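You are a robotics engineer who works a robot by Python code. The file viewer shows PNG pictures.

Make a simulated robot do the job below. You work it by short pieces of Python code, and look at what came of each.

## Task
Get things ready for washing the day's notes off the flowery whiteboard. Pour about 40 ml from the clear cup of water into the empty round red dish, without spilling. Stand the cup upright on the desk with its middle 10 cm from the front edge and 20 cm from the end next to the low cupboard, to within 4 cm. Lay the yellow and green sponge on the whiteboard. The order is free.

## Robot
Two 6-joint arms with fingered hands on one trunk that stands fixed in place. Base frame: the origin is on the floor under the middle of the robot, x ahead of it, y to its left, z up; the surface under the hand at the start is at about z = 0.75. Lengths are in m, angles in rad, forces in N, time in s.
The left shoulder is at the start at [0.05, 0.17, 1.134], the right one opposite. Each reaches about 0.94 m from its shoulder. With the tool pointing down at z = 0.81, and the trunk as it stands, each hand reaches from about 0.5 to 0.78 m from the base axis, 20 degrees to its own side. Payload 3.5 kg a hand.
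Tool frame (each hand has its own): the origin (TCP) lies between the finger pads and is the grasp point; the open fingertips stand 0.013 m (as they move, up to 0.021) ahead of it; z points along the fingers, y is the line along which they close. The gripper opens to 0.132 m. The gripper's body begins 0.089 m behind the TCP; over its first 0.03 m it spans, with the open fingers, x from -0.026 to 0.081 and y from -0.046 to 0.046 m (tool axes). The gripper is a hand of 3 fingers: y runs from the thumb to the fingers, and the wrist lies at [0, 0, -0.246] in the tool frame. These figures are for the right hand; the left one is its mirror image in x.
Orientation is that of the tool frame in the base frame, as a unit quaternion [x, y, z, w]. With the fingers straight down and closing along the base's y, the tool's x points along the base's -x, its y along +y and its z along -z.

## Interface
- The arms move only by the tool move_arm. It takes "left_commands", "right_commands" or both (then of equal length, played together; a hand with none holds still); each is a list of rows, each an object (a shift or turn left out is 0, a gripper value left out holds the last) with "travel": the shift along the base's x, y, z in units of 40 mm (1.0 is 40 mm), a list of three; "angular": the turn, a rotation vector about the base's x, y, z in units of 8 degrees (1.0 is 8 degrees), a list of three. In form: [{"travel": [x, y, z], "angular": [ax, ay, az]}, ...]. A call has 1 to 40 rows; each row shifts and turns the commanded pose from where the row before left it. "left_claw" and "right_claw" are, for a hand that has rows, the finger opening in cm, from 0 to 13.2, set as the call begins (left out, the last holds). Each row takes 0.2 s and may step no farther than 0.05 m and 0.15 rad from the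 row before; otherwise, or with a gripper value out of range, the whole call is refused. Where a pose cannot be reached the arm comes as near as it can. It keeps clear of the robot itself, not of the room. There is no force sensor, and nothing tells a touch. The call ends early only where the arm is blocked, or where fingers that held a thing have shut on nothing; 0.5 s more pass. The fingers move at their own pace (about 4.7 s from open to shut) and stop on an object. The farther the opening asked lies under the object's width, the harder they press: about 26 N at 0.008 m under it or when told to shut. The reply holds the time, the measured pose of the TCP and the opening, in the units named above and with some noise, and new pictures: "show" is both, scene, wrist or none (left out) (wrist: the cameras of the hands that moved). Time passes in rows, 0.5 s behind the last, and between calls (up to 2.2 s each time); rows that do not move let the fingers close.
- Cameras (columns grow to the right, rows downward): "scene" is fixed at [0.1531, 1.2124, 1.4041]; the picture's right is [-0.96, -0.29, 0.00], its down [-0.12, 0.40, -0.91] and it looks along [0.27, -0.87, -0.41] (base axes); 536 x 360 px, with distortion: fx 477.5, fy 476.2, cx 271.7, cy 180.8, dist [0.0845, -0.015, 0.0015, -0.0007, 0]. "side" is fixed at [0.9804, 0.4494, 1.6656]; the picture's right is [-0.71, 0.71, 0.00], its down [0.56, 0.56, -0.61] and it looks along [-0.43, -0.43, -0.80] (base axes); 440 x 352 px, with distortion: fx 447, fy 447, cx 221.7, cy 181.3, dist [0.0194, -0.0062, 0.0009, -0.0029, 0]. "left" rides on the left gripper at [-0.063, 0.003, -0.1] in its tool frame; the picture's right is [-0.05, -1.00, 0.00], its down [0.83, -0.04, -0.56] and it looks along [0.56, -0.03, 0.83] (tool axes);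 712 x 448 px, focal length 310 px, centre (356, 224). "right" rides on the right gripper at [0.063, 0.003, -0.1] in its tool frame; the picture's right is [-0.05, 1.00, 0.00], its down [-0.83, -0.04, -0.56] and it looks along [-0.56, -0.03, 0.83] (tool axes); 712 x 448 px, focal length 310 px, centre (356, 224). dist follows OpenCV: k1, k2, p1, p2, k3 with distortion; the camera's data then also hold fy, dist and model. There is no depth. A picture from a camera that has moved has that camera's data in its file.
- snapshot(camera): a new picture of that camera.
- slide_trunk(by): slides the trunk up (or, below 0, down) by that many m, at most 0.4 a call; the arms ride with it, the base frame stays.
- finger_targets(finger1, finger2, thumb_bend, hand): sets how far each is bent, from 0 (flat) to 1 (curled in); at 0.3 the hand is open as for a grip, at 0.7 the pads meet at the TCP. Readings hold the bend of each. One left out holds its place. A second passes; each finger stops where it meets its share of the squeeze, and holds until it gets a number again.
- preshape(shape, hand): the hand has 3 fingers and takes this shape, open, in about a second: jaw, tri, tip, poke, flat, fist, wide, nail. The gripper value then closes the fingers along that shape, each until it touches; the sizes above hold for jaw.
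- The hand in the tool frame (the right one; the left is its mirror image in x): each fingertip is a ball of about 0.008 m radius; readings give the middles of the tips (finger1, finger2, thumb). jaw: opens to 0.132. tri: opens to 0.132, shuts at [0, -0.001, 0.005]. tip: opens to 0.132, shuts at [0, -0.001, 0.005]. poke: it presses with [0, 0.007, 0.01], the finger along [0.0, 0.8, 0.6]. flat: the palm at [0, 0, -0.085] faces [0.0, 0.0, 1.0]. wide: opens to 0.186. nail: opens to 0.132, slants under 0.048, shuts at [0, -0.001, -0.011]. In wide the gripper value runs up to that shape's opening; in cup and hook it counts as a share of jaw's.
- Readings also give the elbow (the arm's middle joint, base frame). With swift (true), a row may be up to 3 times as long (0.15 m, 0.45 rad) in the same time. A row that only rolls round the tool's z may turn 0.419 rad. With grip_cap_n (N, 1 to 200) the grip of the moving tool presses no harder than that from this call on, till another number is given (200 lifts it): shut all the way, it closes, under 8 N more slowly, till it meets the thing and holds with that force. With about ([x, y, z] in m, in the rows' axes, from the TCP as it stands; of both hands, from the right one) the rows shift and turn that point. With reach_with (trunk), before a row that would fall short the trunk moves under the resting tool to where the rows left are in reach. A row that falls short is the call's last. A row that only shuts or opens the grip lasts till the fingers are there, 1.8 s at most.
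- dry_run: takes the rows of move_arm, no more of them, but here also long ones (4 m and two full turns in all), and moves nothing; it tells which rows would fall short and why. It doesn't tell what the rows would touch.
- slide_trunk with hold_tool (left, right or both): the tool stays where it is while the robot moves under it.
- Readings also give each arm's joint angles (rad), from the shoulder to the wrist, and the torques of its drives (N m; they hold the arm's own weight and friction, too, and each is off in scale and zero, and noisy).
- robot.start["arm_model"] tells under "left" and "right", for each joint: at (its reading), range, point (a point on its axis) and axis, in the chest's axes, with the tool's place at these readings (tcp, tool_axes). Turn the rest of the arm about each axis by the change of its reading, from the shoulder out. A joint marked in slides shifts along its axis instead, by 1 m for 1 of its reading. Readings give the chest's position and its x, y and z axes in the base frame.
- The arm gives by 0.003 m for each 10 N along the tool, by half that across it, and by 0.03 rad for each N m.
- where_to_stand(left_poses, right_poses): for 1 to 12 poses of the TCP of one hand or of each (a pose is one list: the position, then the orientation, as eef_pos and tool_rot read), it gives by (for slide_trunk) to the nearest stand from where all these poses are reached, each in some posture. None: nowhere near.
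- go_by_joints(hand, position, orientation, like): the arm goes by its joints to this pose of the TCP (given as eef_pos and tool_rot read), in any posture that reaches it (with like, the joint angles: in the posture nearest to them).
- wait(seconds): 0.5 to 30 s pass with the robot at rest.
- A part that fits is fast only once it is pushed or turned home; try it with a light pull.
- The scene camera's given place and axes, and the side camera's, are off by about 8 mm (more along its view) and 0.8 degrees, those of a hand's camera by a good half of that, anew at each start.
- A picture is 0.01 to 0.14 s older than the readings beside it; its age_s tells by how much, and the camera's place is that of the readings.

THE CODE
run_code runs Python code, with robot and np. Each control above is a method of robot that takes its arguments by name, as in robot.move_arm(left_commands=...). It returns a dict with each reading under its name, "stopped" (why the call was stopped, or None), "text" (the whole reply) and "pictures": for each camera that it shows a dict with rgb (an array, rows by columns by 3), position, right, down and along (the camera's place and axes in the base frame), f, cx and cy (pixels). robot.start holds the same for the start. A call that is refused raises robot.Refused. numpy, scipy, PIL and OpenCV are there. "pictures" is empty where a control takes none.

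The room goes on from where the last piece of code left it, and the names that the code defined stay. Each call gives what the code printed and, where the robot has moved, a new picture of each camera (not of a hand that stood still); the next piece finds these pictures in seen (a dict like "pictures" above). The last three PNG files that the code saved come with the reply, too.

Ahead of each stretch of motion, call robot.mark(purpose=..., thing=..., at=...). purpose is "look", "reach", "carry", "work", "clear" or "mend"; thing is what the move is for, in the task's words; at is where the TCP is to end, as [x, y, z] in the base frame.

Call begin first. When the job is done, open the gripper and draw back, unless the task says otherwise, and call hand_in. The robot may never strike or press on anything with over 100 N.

Request:
begin()

```text
The code runs in /workdir/runs/start0.
clock: 0.0
left_eef_pos: [0.5987, 0.2618, 1.0861]
left_tool_rot: [0.0, 1.0, 0.001, 0.001]
left_width: 0.1319
left_shape: jaw
left_bend: [0.3, 0.3, 0.3]
left_fingertips: [[-0.0119, 0.0747, 0.0053], [0.0111, 0.0742, 0.005], [0.0003, -0.0749, 0.0032]]
left_joint angles: [0.166, 1.918, 0.0, 0.169, -0.002, -1.915, 1.405]
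left_joint torques: [-0.06, 14.73, -0.98, 8.24, 0.04, 0.15, -0.07]
left_elbow: [0.504, 0.2465, 1.3007]
right_eef_pos: [0.6484, -0.2061, 0.9926]
right_tool_rot: [0.0, 1.0, 0.0, -0.001]
right_width: 0.1318
right_shape: jaw
right_bend: [0.3, 0.3, 0.3]
right_fingertips: [[0.0122, 0.0745, 0.0045], [-0.0119, 0.0747, 0.0051], [-0.0004, -0.0753, 0.0046]]
right_joint angles: [0.059, 1.747, 0.0, 0.188, 0.0, -1.747, -1.63]
right_joint torques: [0.25, 16.67, 0.86, 4.44, -0.14, -0.06, -0.33]
right_elbow: [0.5506, -0.2018, 1.2228]
trunk travel left (down, up): [-0.619, 0.091]
chest position: [0.0001, 0.0009, 1.1332]
chest axes: [[1.0, 0.0, -0.0011], [0.0, 1.0, -0.0001], [0.0011, 0.0001, 1.0]]
at 0 s; pictures: scene, right, left, side
```

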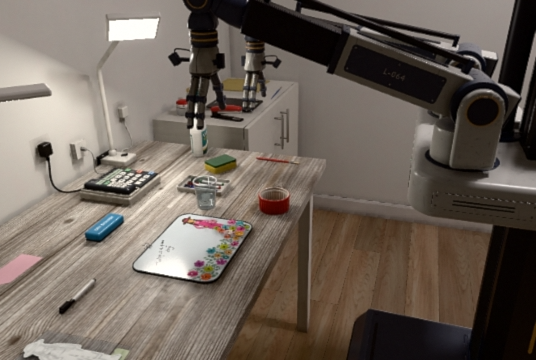

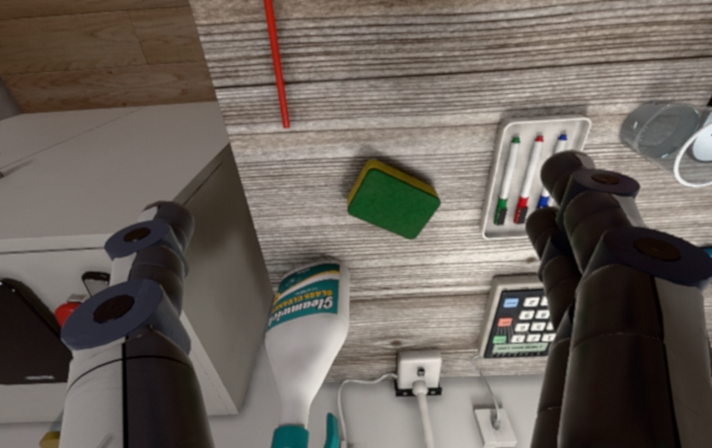

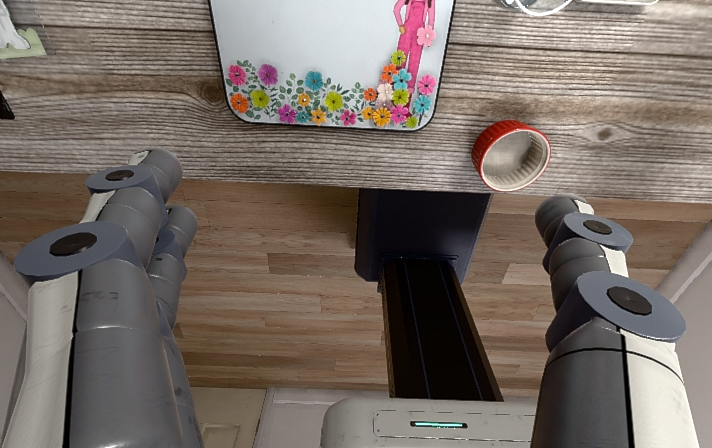

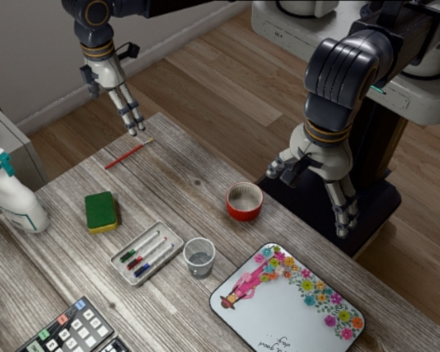

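```python
import cv2, pickle
from PIL import Image
s=robot.start
print(s.keys())
for k,v in s['pictures'].items():
    print(k,{a:(b if a!='rgb' else b.shape) for a,b in v.items()})
print(s['arm_model'])
def save(p,name,box=None,sc=3):
    im=Image.fromarray(p['rgb'])
    if box: im=im.crop(box)
    im=im.resize((int(im.width*sc),int(im.height*sc)),Image.BICUBIC); im.save(name)
P=s['pictures']
save(P['scene'],'a.png',None,3)
save(P['side'],'b.png',None,3)
save(P['right'],'c.png',None,2)
```

```text
dict_keys(['stopped', 'text', 'clock', 'left_eef_pos', 'left_tool_rot', 'left_width', 'left_shape', 'left_bend', 'left_fingertips', 'left_joint angles', 'left_joint torques', 'left_elbow', 'right_eef_pos', 'right_tool_rot', 'right_width', 'right_shape', 'right_bend', 'right_fingertips', 'right_joint angles', 'right_joint torques', 'right_elbow', 'trunk travel left (down, up)', 'chest position', 'chest axes', 'pictures', 'arm_model'])
scene {'position': array([0.1531, 1.2124, 1.4041]), 'right': array([-0.9565, -0.2918,  0.    ]), 'down': array([-0.1209,  0.3961, -0.9102]), 'along': array([ 0.2656, -0.8706, -0.4142]), 'f': 477.5, 'cx': 271.7, 'cy': 180.8, 'fy': 476.2, 'dist': array([ 0.0845, -0.015 ,  0.0015, -0.0007,  0.    ]), 'model': 'radial', 'age_s': 0.103, 'rgb': (360, 536, 3)}
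right {'position': array([ 0.5844, -0.2032,  1.0942]), 'right': array([5.070e-02, 9.987e-01, 5.000e-04]), 'down': array([ 0.8313, -0.0426,  0.5542]), 'along': array([ 0.5536, -0.0277, -0.8323]), 'f': 309.8, 'cx': 356.0, 'cy': 224.0, 'age_s': 0.126, 'rgb': (448, 712, 3)}
left {'position': array([0.6627, 0.2646, 1.1896]), 'right': array([ 0.0534, -0.9985, -0.0011]), 'down': array([-0.8311, -0.045 ,  0.5542]), 'along': array([-0.5535, -0.0288, -0.8324]), 'f': 309.8, 'cx': 356.0, 'cy': 224.0, 'age_s': 0.113, 'rgb': (448, 712, 3)}
side {'position': array([0.9804, 0.4494, 1.6656]), 'right': array([-0.7074,  0.7068,  0.    ]), 'down': array([ 0.5621,  0.5627, -0.6061]), 'along': array([-0.4284, -0.4288, -0.7954]), 'f': 447.0, 'cx': 221.7, 'cy': 181.3, 'fy': 447.0, 'dist': array([ 0.0194, -0.0062,  0.0009, -0.0029,  0.    ]), 'model': 'radial', 'age_s': 0.12, 'rgb': (352, 440, 3)}
{'left': {'at': [0.16563, 1.91759, 0.0, 0.16965, -0.00209, -1.91532, 1.40447], 'range': [[-1.8675, 1.8675], [0.66323, 2.40855], [0.0, 0.0], [0.0, 0.27925], [-2.86234, 2.86234], [-2.00713, 2.00713], [-3.00197, 3.00197]], 'point': [[0.0489, 0.1699, -0.1292], [0.0488, 0.1699, 0.0008], [0.3269, 0.2164, 0.1031], [0.5027, 0.2458, 0.1677], [0.5027, 0.2458, 0.1677], [0.5955, 0.2613, 0.2018], [0.5957, 0.2615, 0.1368]], 'axis': [[-0.0011, -0.0001, 1.0], [0.1649, -0.9863, 0.0001], [0.0, 0.0, 0.0], [0.9272, 0.1551, 0.341], [-0.9272, -0.1551, -0.341], [0.1656, -0.9862, -0.0019], [-0.0031, -0.0025, 1.0]], 'slides': [False, False, False, True, False, False, False], 'tcp': [0.5962, 0.262, -0.0445], 'tool_axes': [[-1.0, -0.0001, -0.0031], [-0.0001, 1.0, 0.0025], [0.0031, 0.0025, -1.0]]}, 'right': {'at': [0.06004, 1.74742, 0.0, 0.1878, 0.0, -1.74742, -1.63084], 'range': [[-1.8675, 1.8675], [0.66323, 2.40855], [0.0, 0.0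], [0.0, 0.27925], [-2.86234, 2.86234], [-2.00713, 2.00713], [-3.00197, 3.00197]], 'point': [[0.0489, -0.1701, -0.1292], [0.0488, -0.1701, 0.0008], [0.3435, -0.1878, 0.0538], [0.5476, -0.2001, 0.0906], [0.5476, -0.2001, 0.0906], [0.6459, -0.206, 0.1083], [0.6459, -0.206, 0.0433]], 'axis': [[0.0011, 0.0001, -1.0], [-0.06, -0.9982, -0.0001], [0.0, 0.0, 0.0], [0.9825, -0.0591, 0.1768], [0.9825, -0.0591, 0.1768], [-0.06, -0.9982, -0.0001], [0.0011, 0.0, -1.0]], 'slides': [False, False, False, True, False, False, False], 'tcp': [0.6461, -0.206, -0.1381], 'tool_axes': [[-1.0, 0.0001, -0.0011], [0.0001, 1.0, 0.0], [0.0011, 0.0, -1.0]]}}
at 0 s; pictures: a.png, b.png, c.png
```

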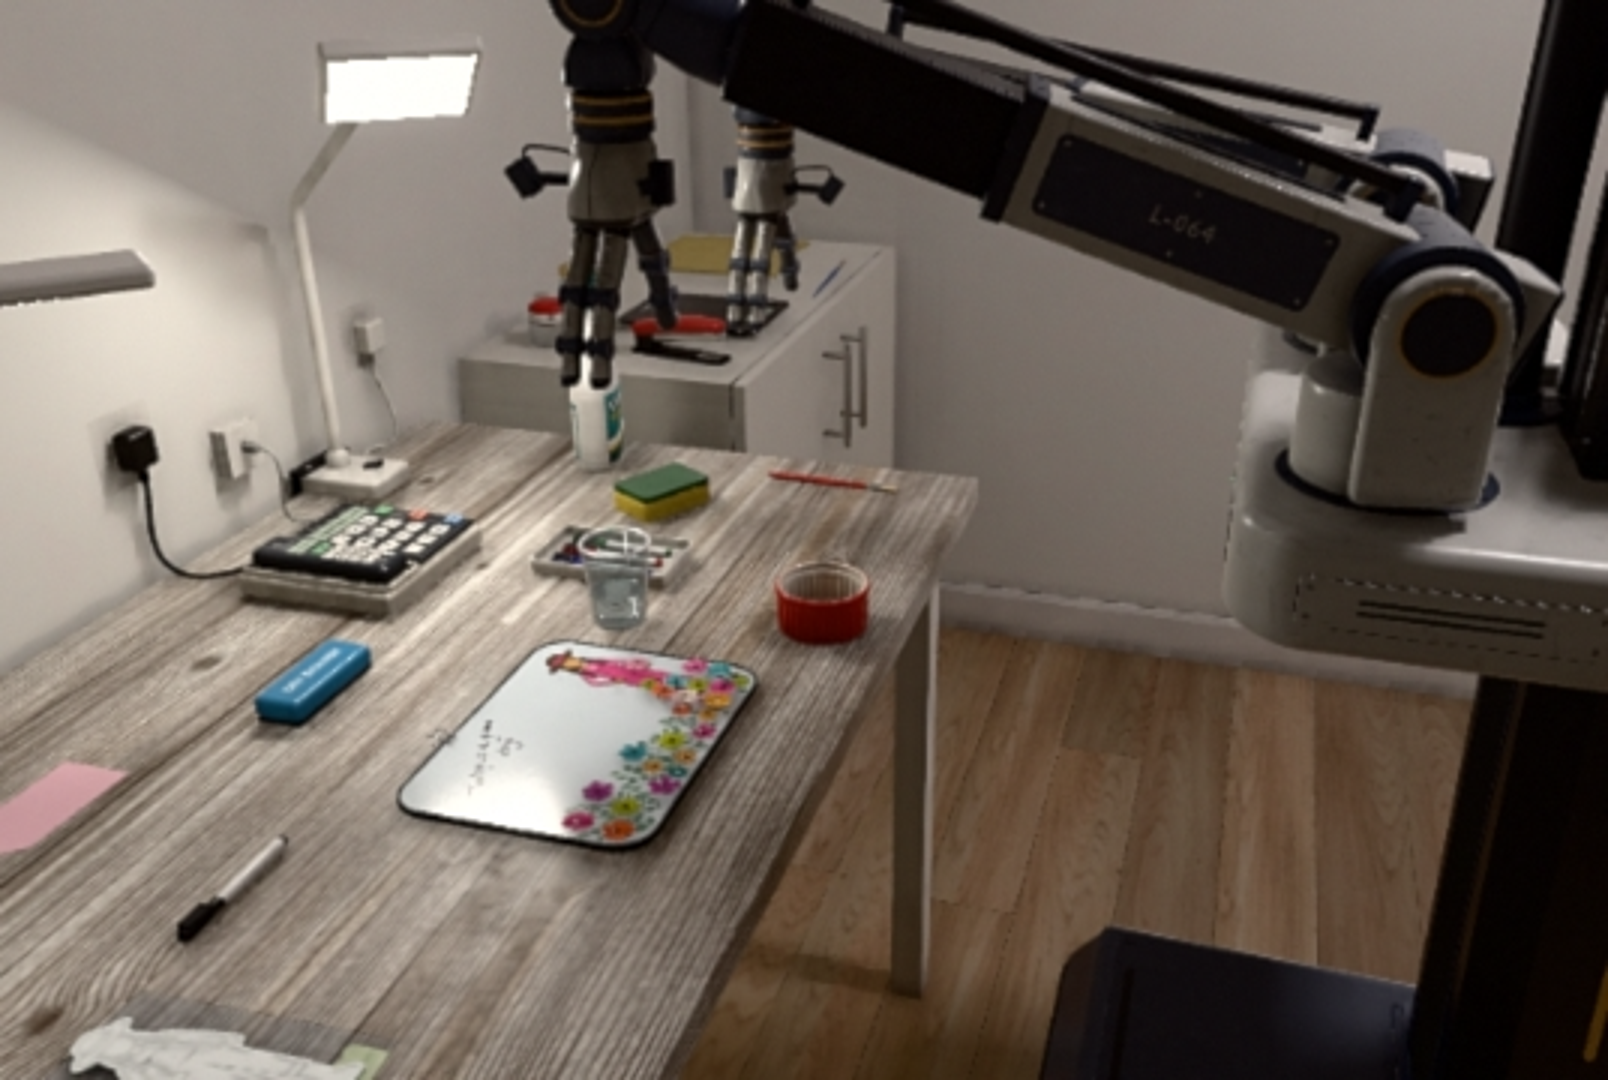

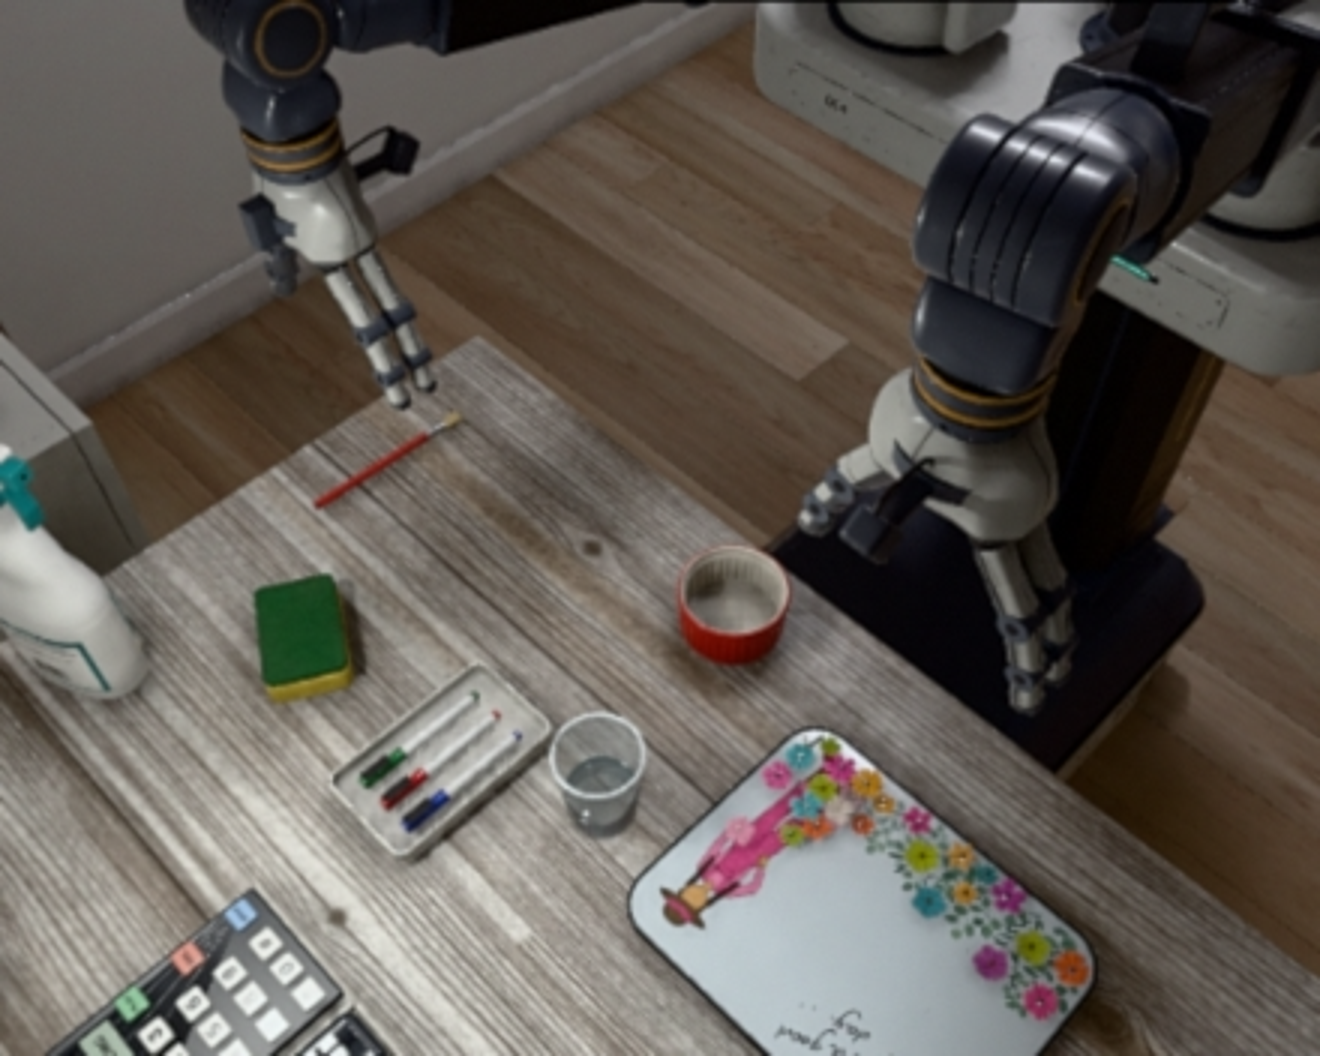

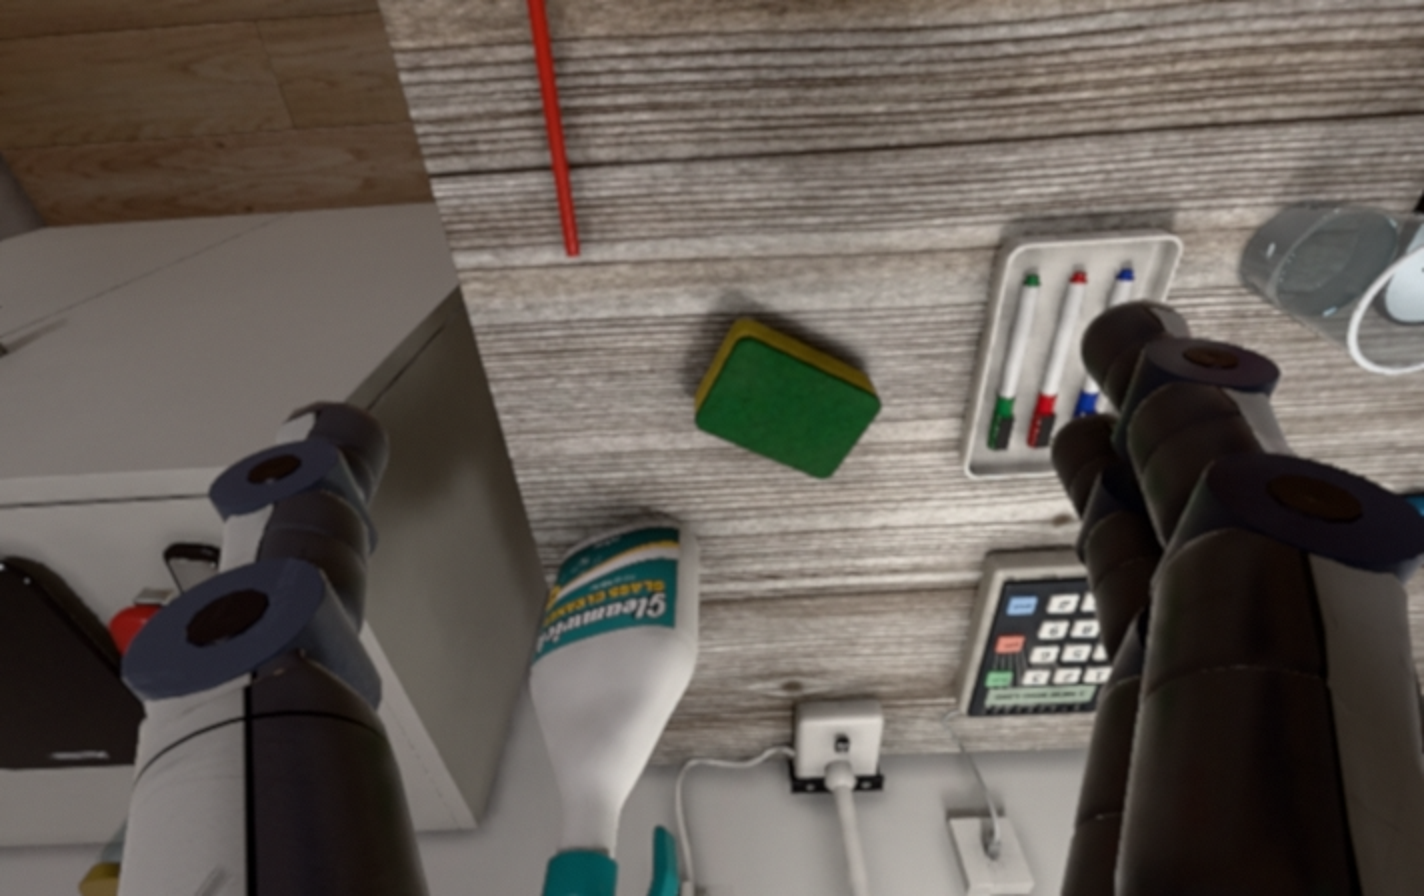

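```python
from scipy.spatial.transform import Rotation as R
def KD(p):
    K=np.array([[p['f'],0,p['cx']],[0,p.get('fy',p['f']),p['cy']],[0,0,1.]])
    D=np.array(p.get('dist',np.zeros(5)),float)
    return K,D
def Rc(p):
    M=np.array([p['right'],p['down'],p['along']],float)
    u,_,vt=np.linalg.svd(M); return u@vt
def ray(p,uv):
    K,D=KD(p)
    n=cv2.undistortPoints(np.array(uv,float).reshape(1,1,2),K,D).ravel()
    d=Rc(p).T@np.array([n[0],n[1],1]); return d/np.linalg.norm(d)
def onz(p,uv,z=0.75):
    d=ray(p,uv);o=np.array(p['position']);return o+d*(z-o[2])/d[2]
def proj(p,X):
    K,D=KD(p);X=np.array(X,float).reshape(-1,3)
    Y=(X-p['position'])@Rc(p).T
    return cv2.projectPoints(Y,np.zeros(3),np.zeros(3),K,D)[0].reshape(-1,2)
def tri(obs):
    A=np.zeros((3,3));b=np.zeros(3)
    for p,uv in obs:
        d=ray(p,uv);M=np.eye(3)-np.outer(d,d);A+=M;b+=M@p['position']
    X=np.linalg.solve(A,b)
    return X,[np.round(proj(p,X)[0]-uv,1) for p,uv in obs]
def avg(cam,n=6):
    ps=[robot.snapshot(camera=cam)['pictures'][cam] for _ in range(n)]
    p=dict(ps[-1]);p['rgb']=np.mean([q['rgb'] for q in ps],0).round().astype(np.uint8)
    for k in ['position','right','down','along']: p[k]=np.mean([q[k] for q in ps],0)
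    return p
A0={c:avg(c) for c in ['scene','side','left','right']}
def zoom(p,name,box,sc=8,pts=None,grid=10):
    x0,y0,x1,y1=box
    im=cv2.resize(np.ascontiguousarray(p['rgb'][y0:y1,x0:x1]),None,fx=sc,fy=sc,interpolation=cv2.INTER_CUBIC)
    if grid:
        for x in range((x0//grid+1)*grid,x1,grid):
            X=int((x-x0+.5)*sc);cv2.line(im,(X,0),(X,8),(255,255,0),1);cv2.putText(im,str(x),(X-12,20),0,.38,(255,255,0),1)
        for y in range((y0//grid+1)*grid,y1,grid):
            Y=int((y-y0+.5)*sc);cv2.line(im,(0,Y),(8,Y),(255,255,0),1);cv2.putText(im,str(y),(10,Y+4),0,.38,(255,255,0),1)
    if pts is not None:
        for u,v in pts:
            if abs(u)<5000 and abs(v)<5000: cv2.circle(im,(int((u-x0+.5)*sc),int((v-y0+.5)*sc)),1,(255,0,255),-1)
    Image.fromarray(im).save(name)
zoom(A0['scene'],'a.png',(170,140,330,230),9)
zoom(A0['side'],'b.png',(170,170,280,290),9)
zoom(A0['right'],'c.png',(600,80,712,200),9)
print(robot.snapshot(camera='side')['clock'])
```

```text
Traceback (most recent call last):
  File "code2", line 47, in <module>
    print(robot.snapshot(camera='side')['clock'])
          ~~~~~~~~~~~~~~~~~~~~~~~~~~~~~^^^^^^^^^
KeyError: 'clock'
at 0 s; pictures: a.png, b.png, c.png
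```

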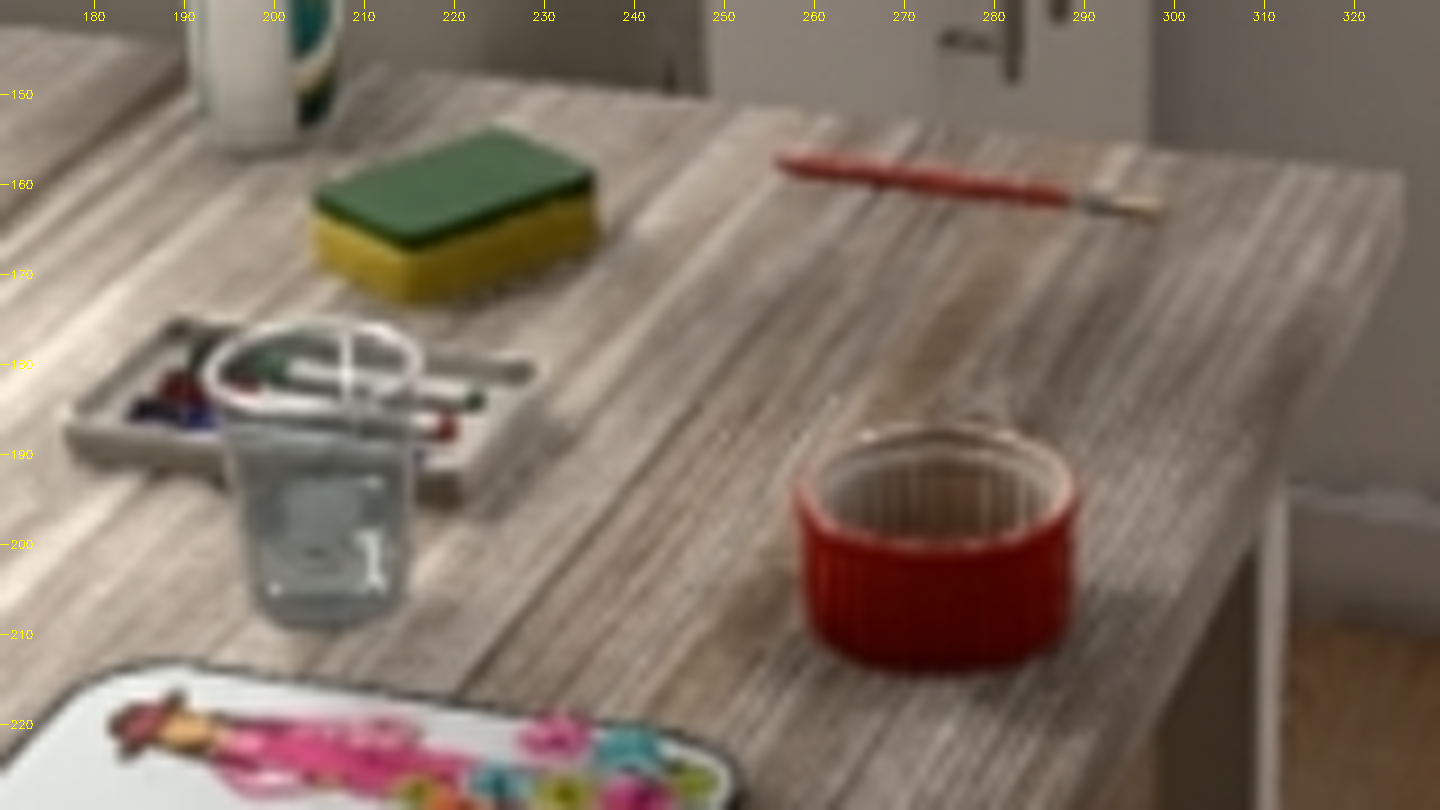

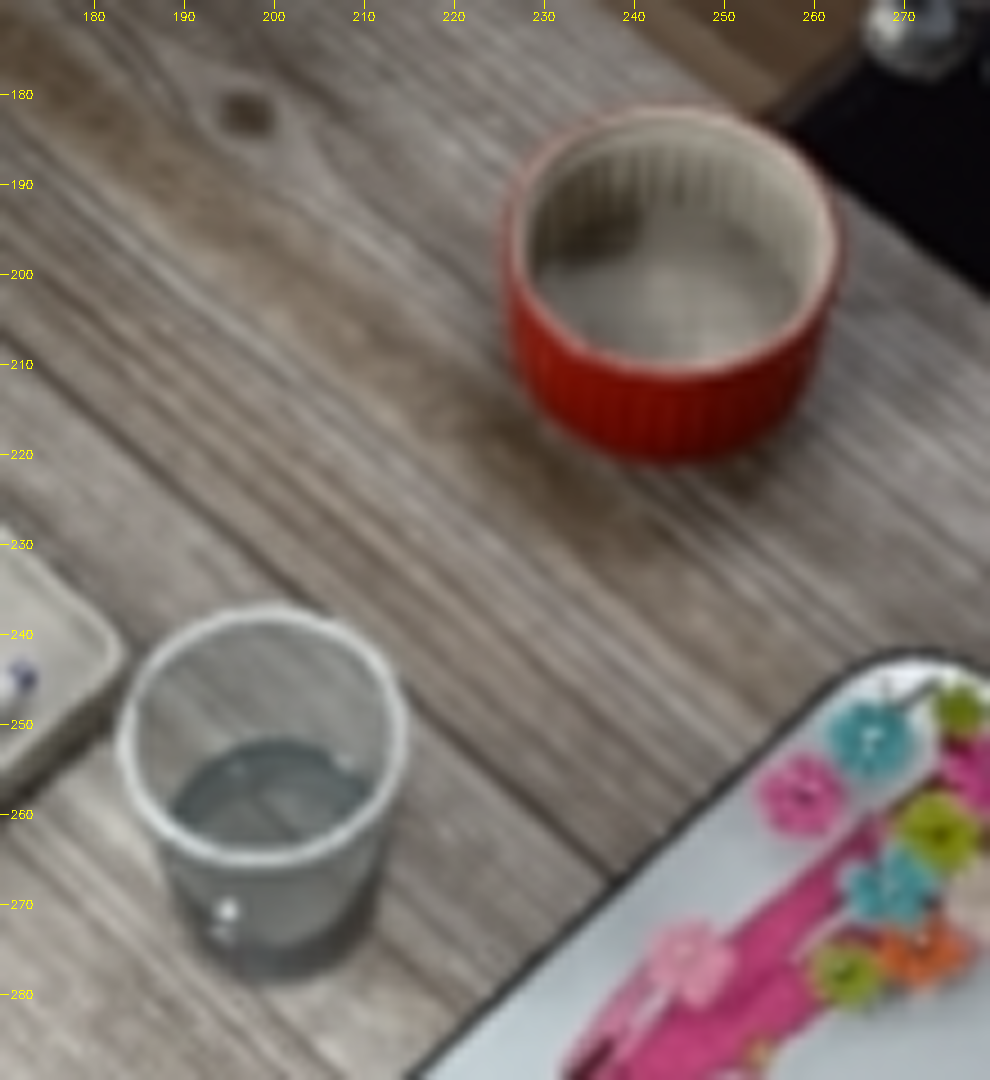

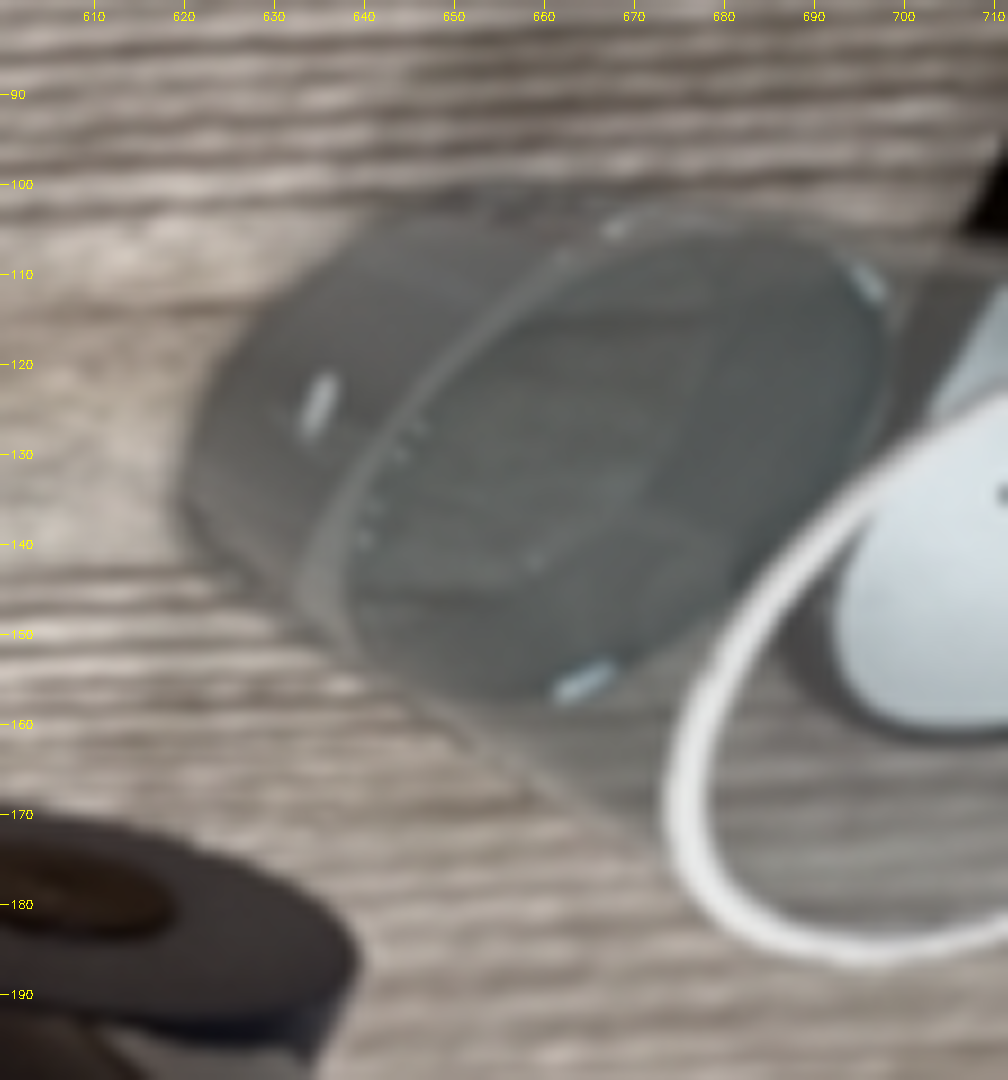

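```python
zoom(A0['left'],'a.png',(380,0,680,210),5,grid=20)
zoom(A0['right'],'b.png',(200,90,600,260),4,grid=20)
zoom(A0['side'],'c.png',(30,100,200,300),6,grid=10)
```

```text
at 0 s; pictures: a.png, b.png, c.png
```

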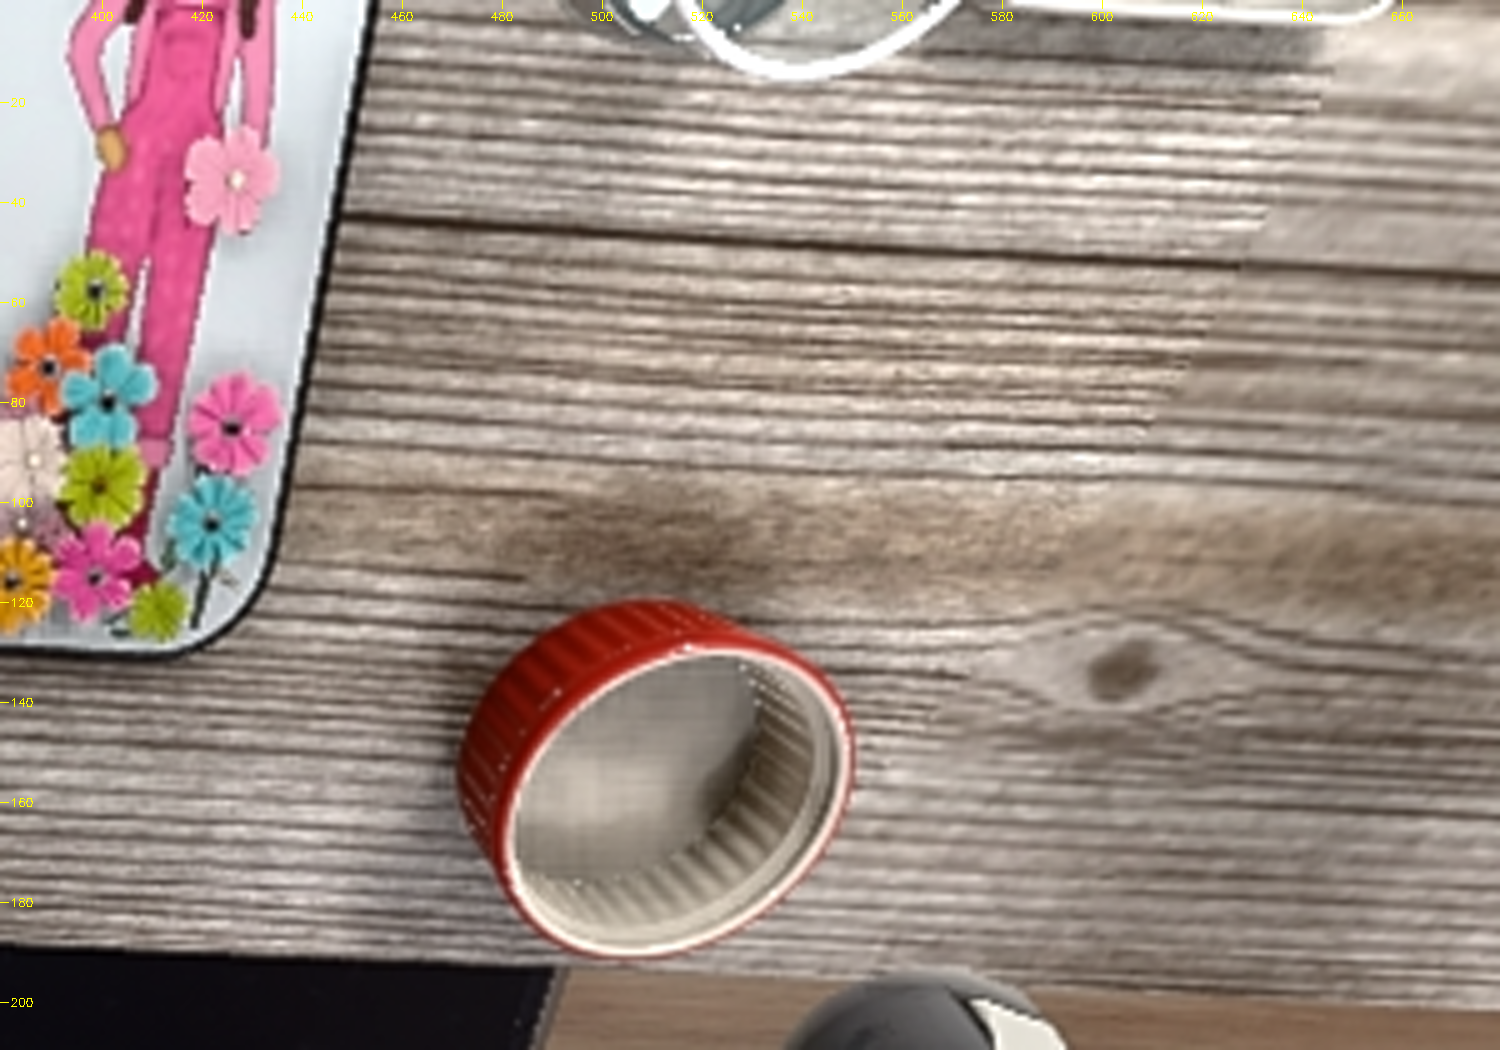

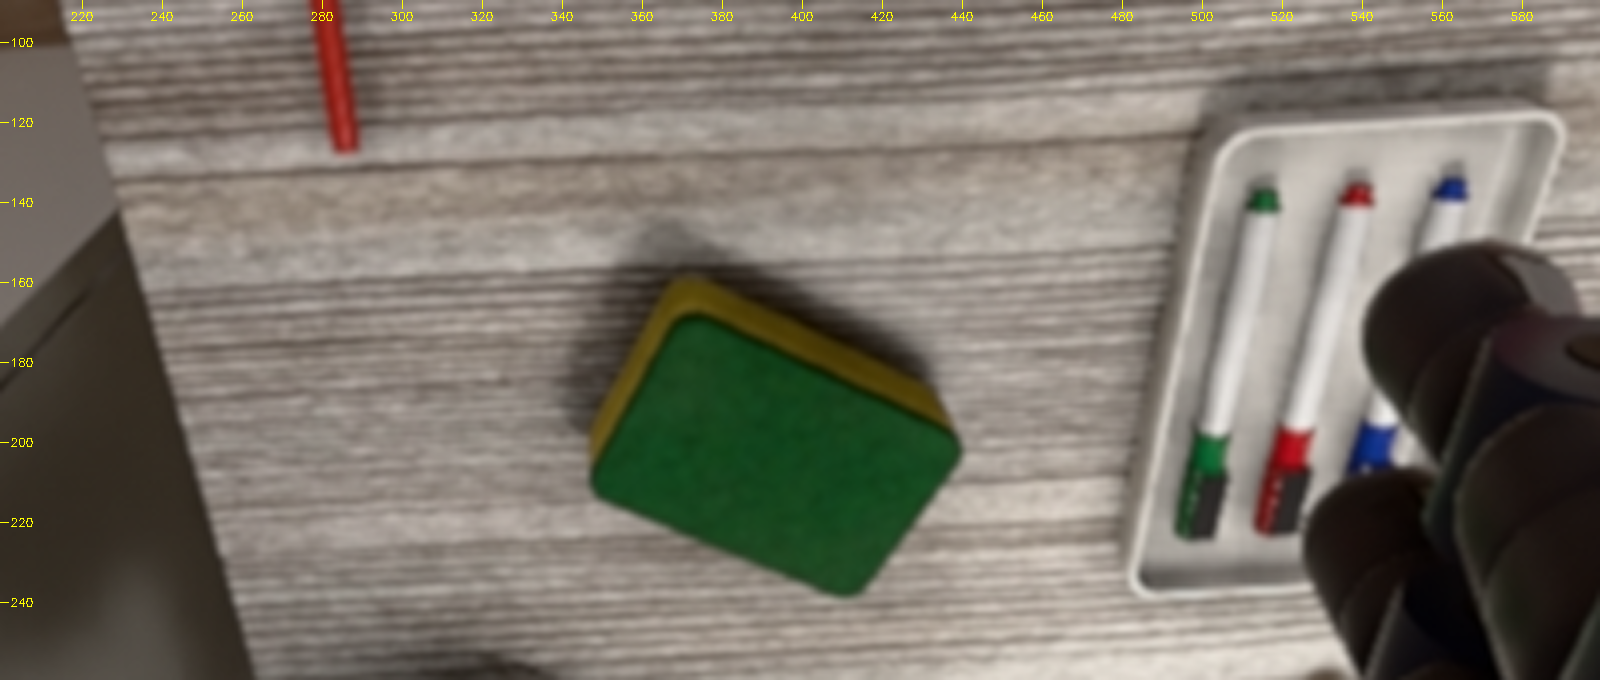

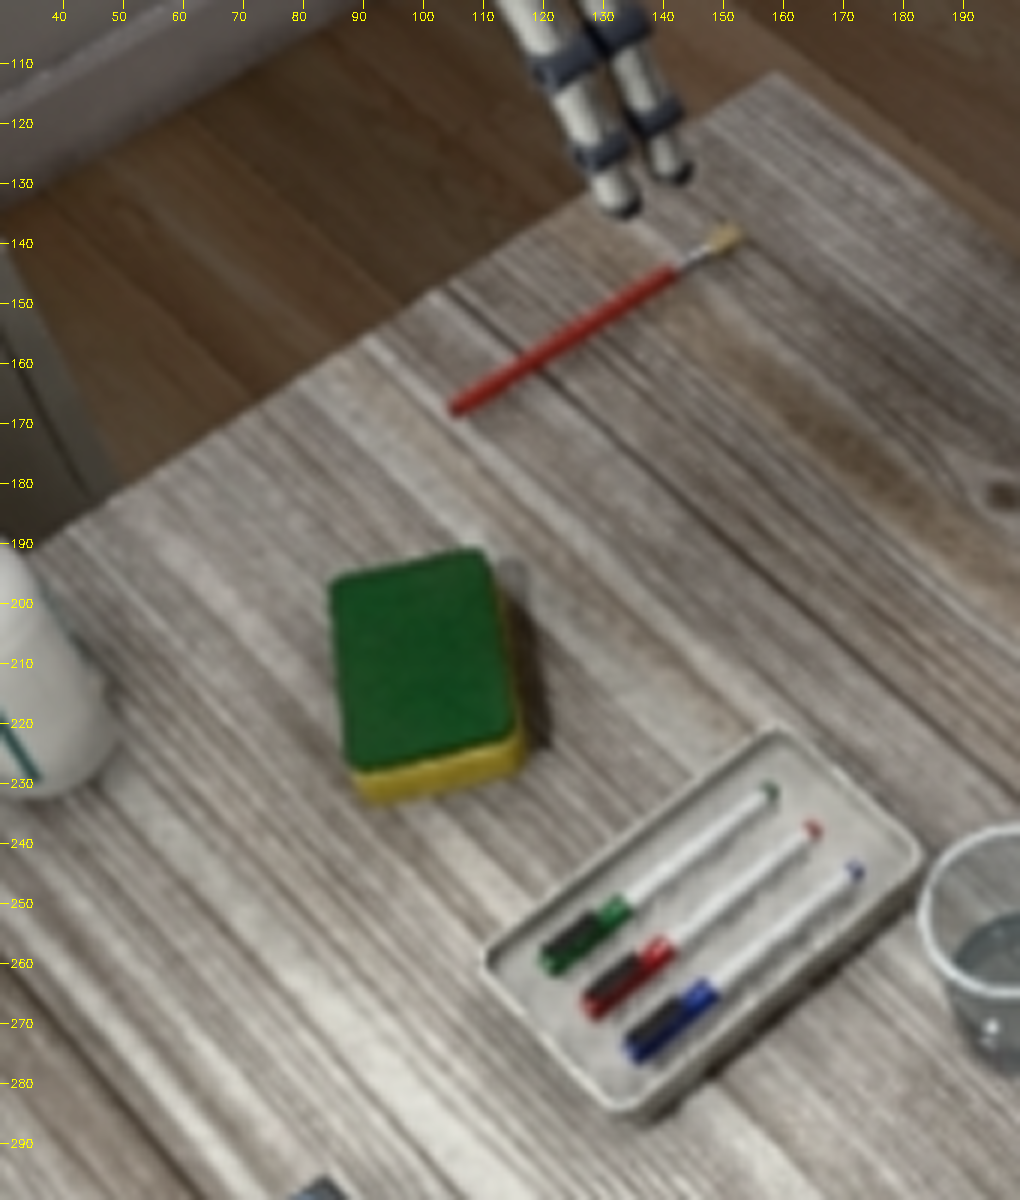

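```python
zoom(A0['left'],'a.png',(200,0,470,150),5,grid=20)
zoom(A0['scene'],'b.png',(120,200,270,295),9,grid=10)
zoom(A0['side'],'c.png',(200,230,380,352),8,grid=10)
```

```text
at 0 s; pictures: a.png, b.png, c.png
```

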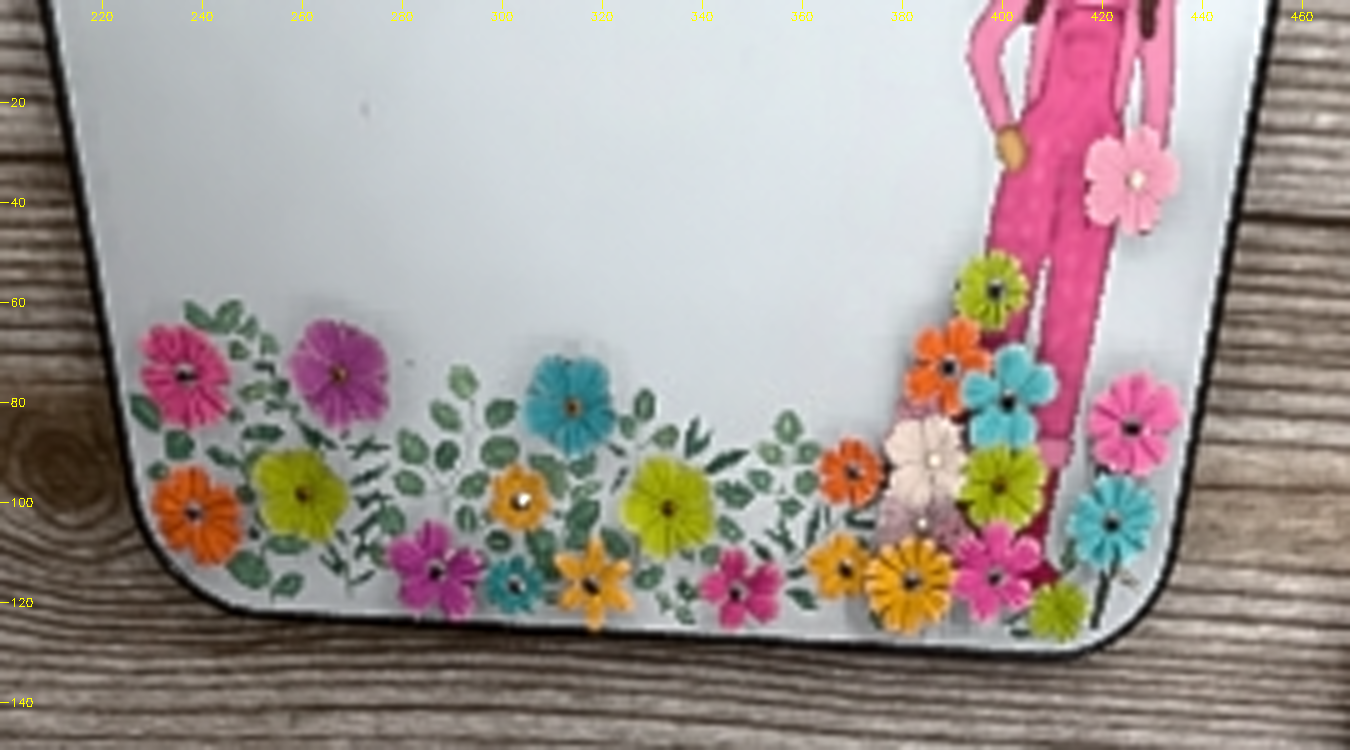

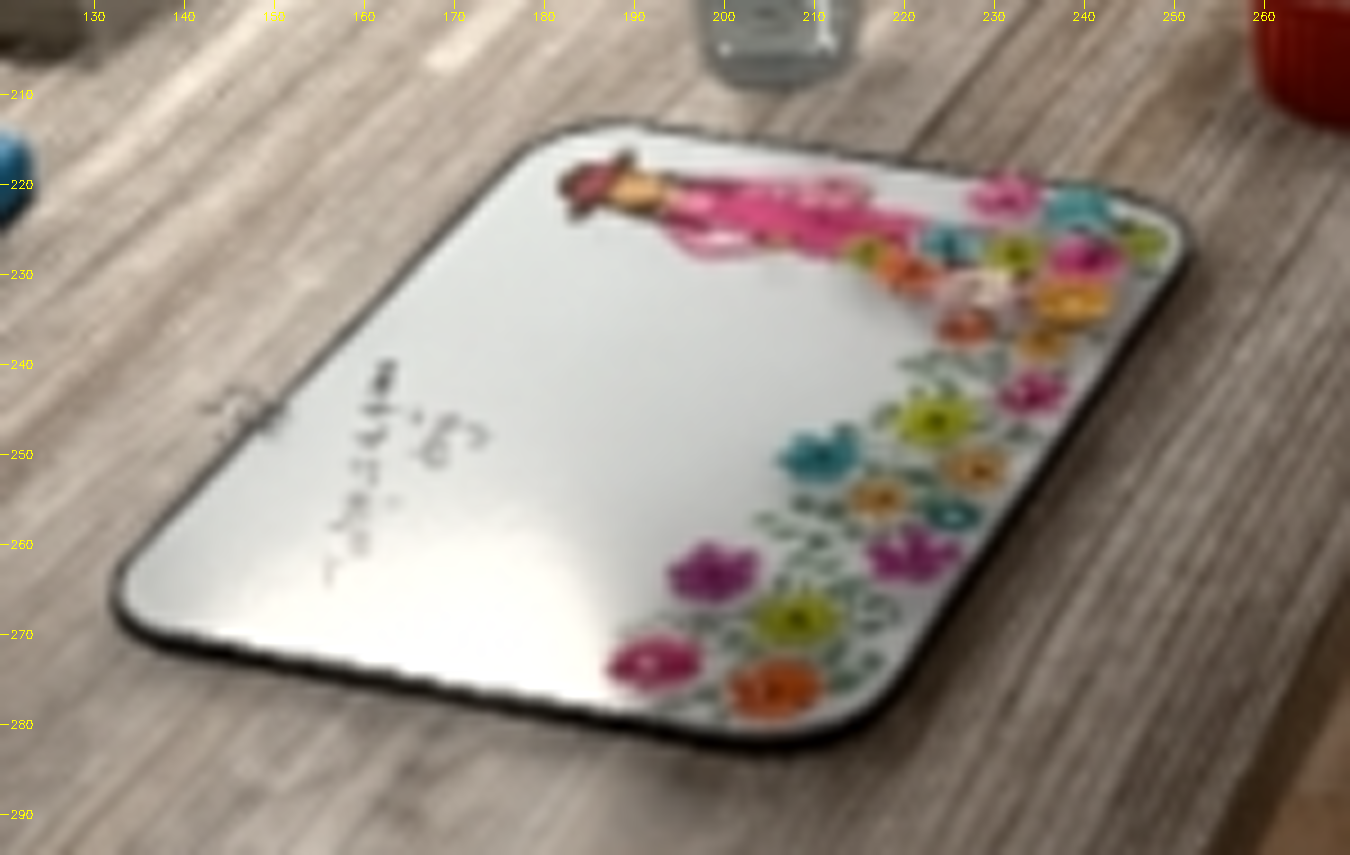

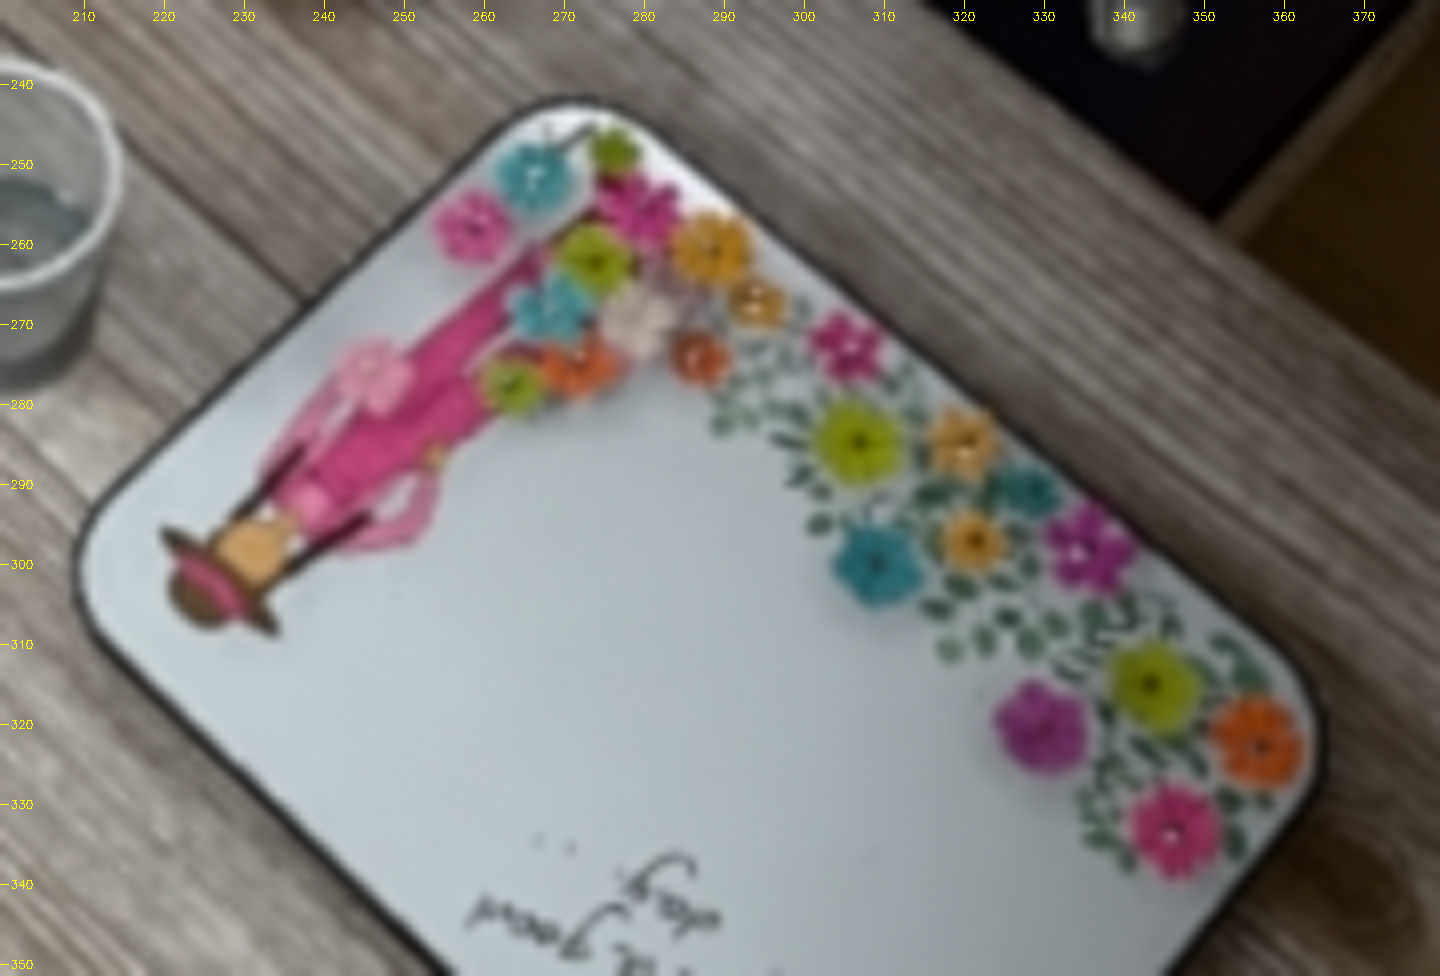

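```python
from scipy.optimize import least_squares
def Z(x0,y0,sc): return lambda X,Y:(x0+X/sc-.5,y0+Y/sc-.5)
l1=Z(200,0,5);s1=Z(200,230,8);c1=Z(120,200,9);l2=Z(380,0,5);s2=Z(170,170,9);r1=Z(200,90,4);s3=Z(30,100,6);c2=Z(170,140,9);r2=Z(600,80,9)
LM={}
for n,a,b,c in [('pink1',(185,375),(1174,832),(654,663)),('or1',(193,512),(1260,744),(775,689)),('g1',(303,495),(1151,684),(797,619)),('pur',(339,374),(1044,728),(714,574)),('teal',(572,407),(877,564),(822,456)),('g2',(668,508),(859,442),(937,421)),('mag',(736,593),(848,348),(1033,393)),('pink2',(1132,428),(474,228),(1008,196)),('teal2',(1111,523),(535,177),(1078,208)),('g3',(1000,485),(596,262),(1015,252))]:
    LM[n]={'left':l1(*a),'side':s1(*b),'scene':c1(*c)}
LM['knot']={'left':l2(1122,670),'side':s2(248,115)}
LM['brush']={'right':r1(346,150),'side':s3(452,411),'scene':c2(778,163)}
LM['brush2']={'side':s3(675,271),'scene':c2(1072,198)}
LM['pg']={'right':r1(1263,201),'side':s3(769,793),'scene':c2(474,399)}
LM['pr']={'right':r1(1356,196),'side':s3(813,829),'scene':c2(446,428)}
LM['pb']={'right':r1(1451,190),'side':s3(855,871)}
LM['corner']={'side':s3(776,70),'scene':c2(1403,172)}
for n,o in LM.items():
    X,e=tri([(A0[c],uv) for c,uv in o.items()]);print(n,X.round(4),e)
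def tips(r,h):
    return np.array(r[h+'_eef_pos'])+R.from_quat(r[h+'_tool_rot']).apply(r[h+'_fingertips'])
T=np.vstack([tips(s,'left'),tips(s,'right')])
print(T)
zoom(A0['scene'],'a.png',(170,60,290,140),10,pts=proj(A0['scene'],T))
zoom(A0['side'],'b.png',(255,150,375,250),9,pts=proj(A0['side'],T))
zoom(A0['side'],'c.png',(70,60,170,150),9,pts=proj(A0['side'],T))
```

```text
pink1 [0.5907 0.4099 0.7668] [array([0.8, 4.8]), array([-1.3, -0.8]), array([-2.6,  0.7])]
or1 [0.5573 0.4125 0.7672] [array([1.1, 5.1]), array([-1.3, -0.6]), array([-2.9,  0.8])]
g1 [0.5638 0.3837 0.7672] [array([0.7, 4.6]), array([-1.2, -0.8]), array([-2.6,  0.8])]
pur [0.5927 0.3712 0.7674] [array([0.9, 5.2]), array([-1.2, -0.7]), array([-2.7,  0.7])]
teal [0.5882 0.3137 0.7679] [array([0.5, 5.1]), array([-1.2, -0.9]), array([-2.7,  0.8])]
g2 [0.565  0.2892 0.768 ] [array([0.4, 5.2]), array([-1.2, -0.7]), array([-2.6,  0.9])]
mag [0.5448 0.2702 0.7684] [array([0.8, 4.7]), array([-0.8, -1. ]), array([-2.8,  1.2])]
pink2 [0.5908 0.1732 0.7707] [array([-0.3,  5.6]), array([-1.1, -1.3]), array([-2.8,  1.1])]
teal2 [0.5677 0.1748 0.7712] [array([-0.4,  5.6]), array([-1.2, -1.2]), array([-2.7,  1.2])]
g3 [0.5758 0.2046 0.7717] [array([-0.1,  5.5]), array([-1.2, -1.1]), array([-2.7,  1.1])]
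knot [ 0.5551 -0.0618  0.7917] [array([0.3, 0.4]), array([-0. ,  0.2])]
brush [ 0.6741 -0.281   0.7712] [array([-0.9, -0.7]), array([ 0.6, -2.6]), array([-1.8,  1.2])]
brush2 [ 0.5534 -0.2809  0.7689] [array([ 0.4, -3.1]), array([-1.8,  1.7])]
pg [ 0.7016 -0.0392  0.7713] [array([0.3, 0.9]), array([ 0.2, -2.8]), array([-1.4,  1.4])]
pr [ 0.7011 -0.0147  0.7715] [array([0.8, 0.7]), array([-0.1, -2.5]), array([-1.2,  1.3])]
pb [0.7032 0.0128 0.7648] [array([-0.7,  0.7]), array([ 0.4, -0.1])]
corner [ 0.4363 -0.3498  0.7668] [array([ 0.4, -2.9]), array([-1.7,  1.7])]
[[ 0.61061043  0.33651043  1.08097322]
 [ 0.58760987  0.33600987  1.08122622]
 [ 0.59840655  0.18690655  1.08274961]
 [ 0.63619102 -0.1316      0.98812441]
 [ 0.66028978 -0.1314      0.98747621]
 [ 0.6487908  -0.2814      0.98799921]]
at 0 s; pictures: a.png, b.png, c.png
```

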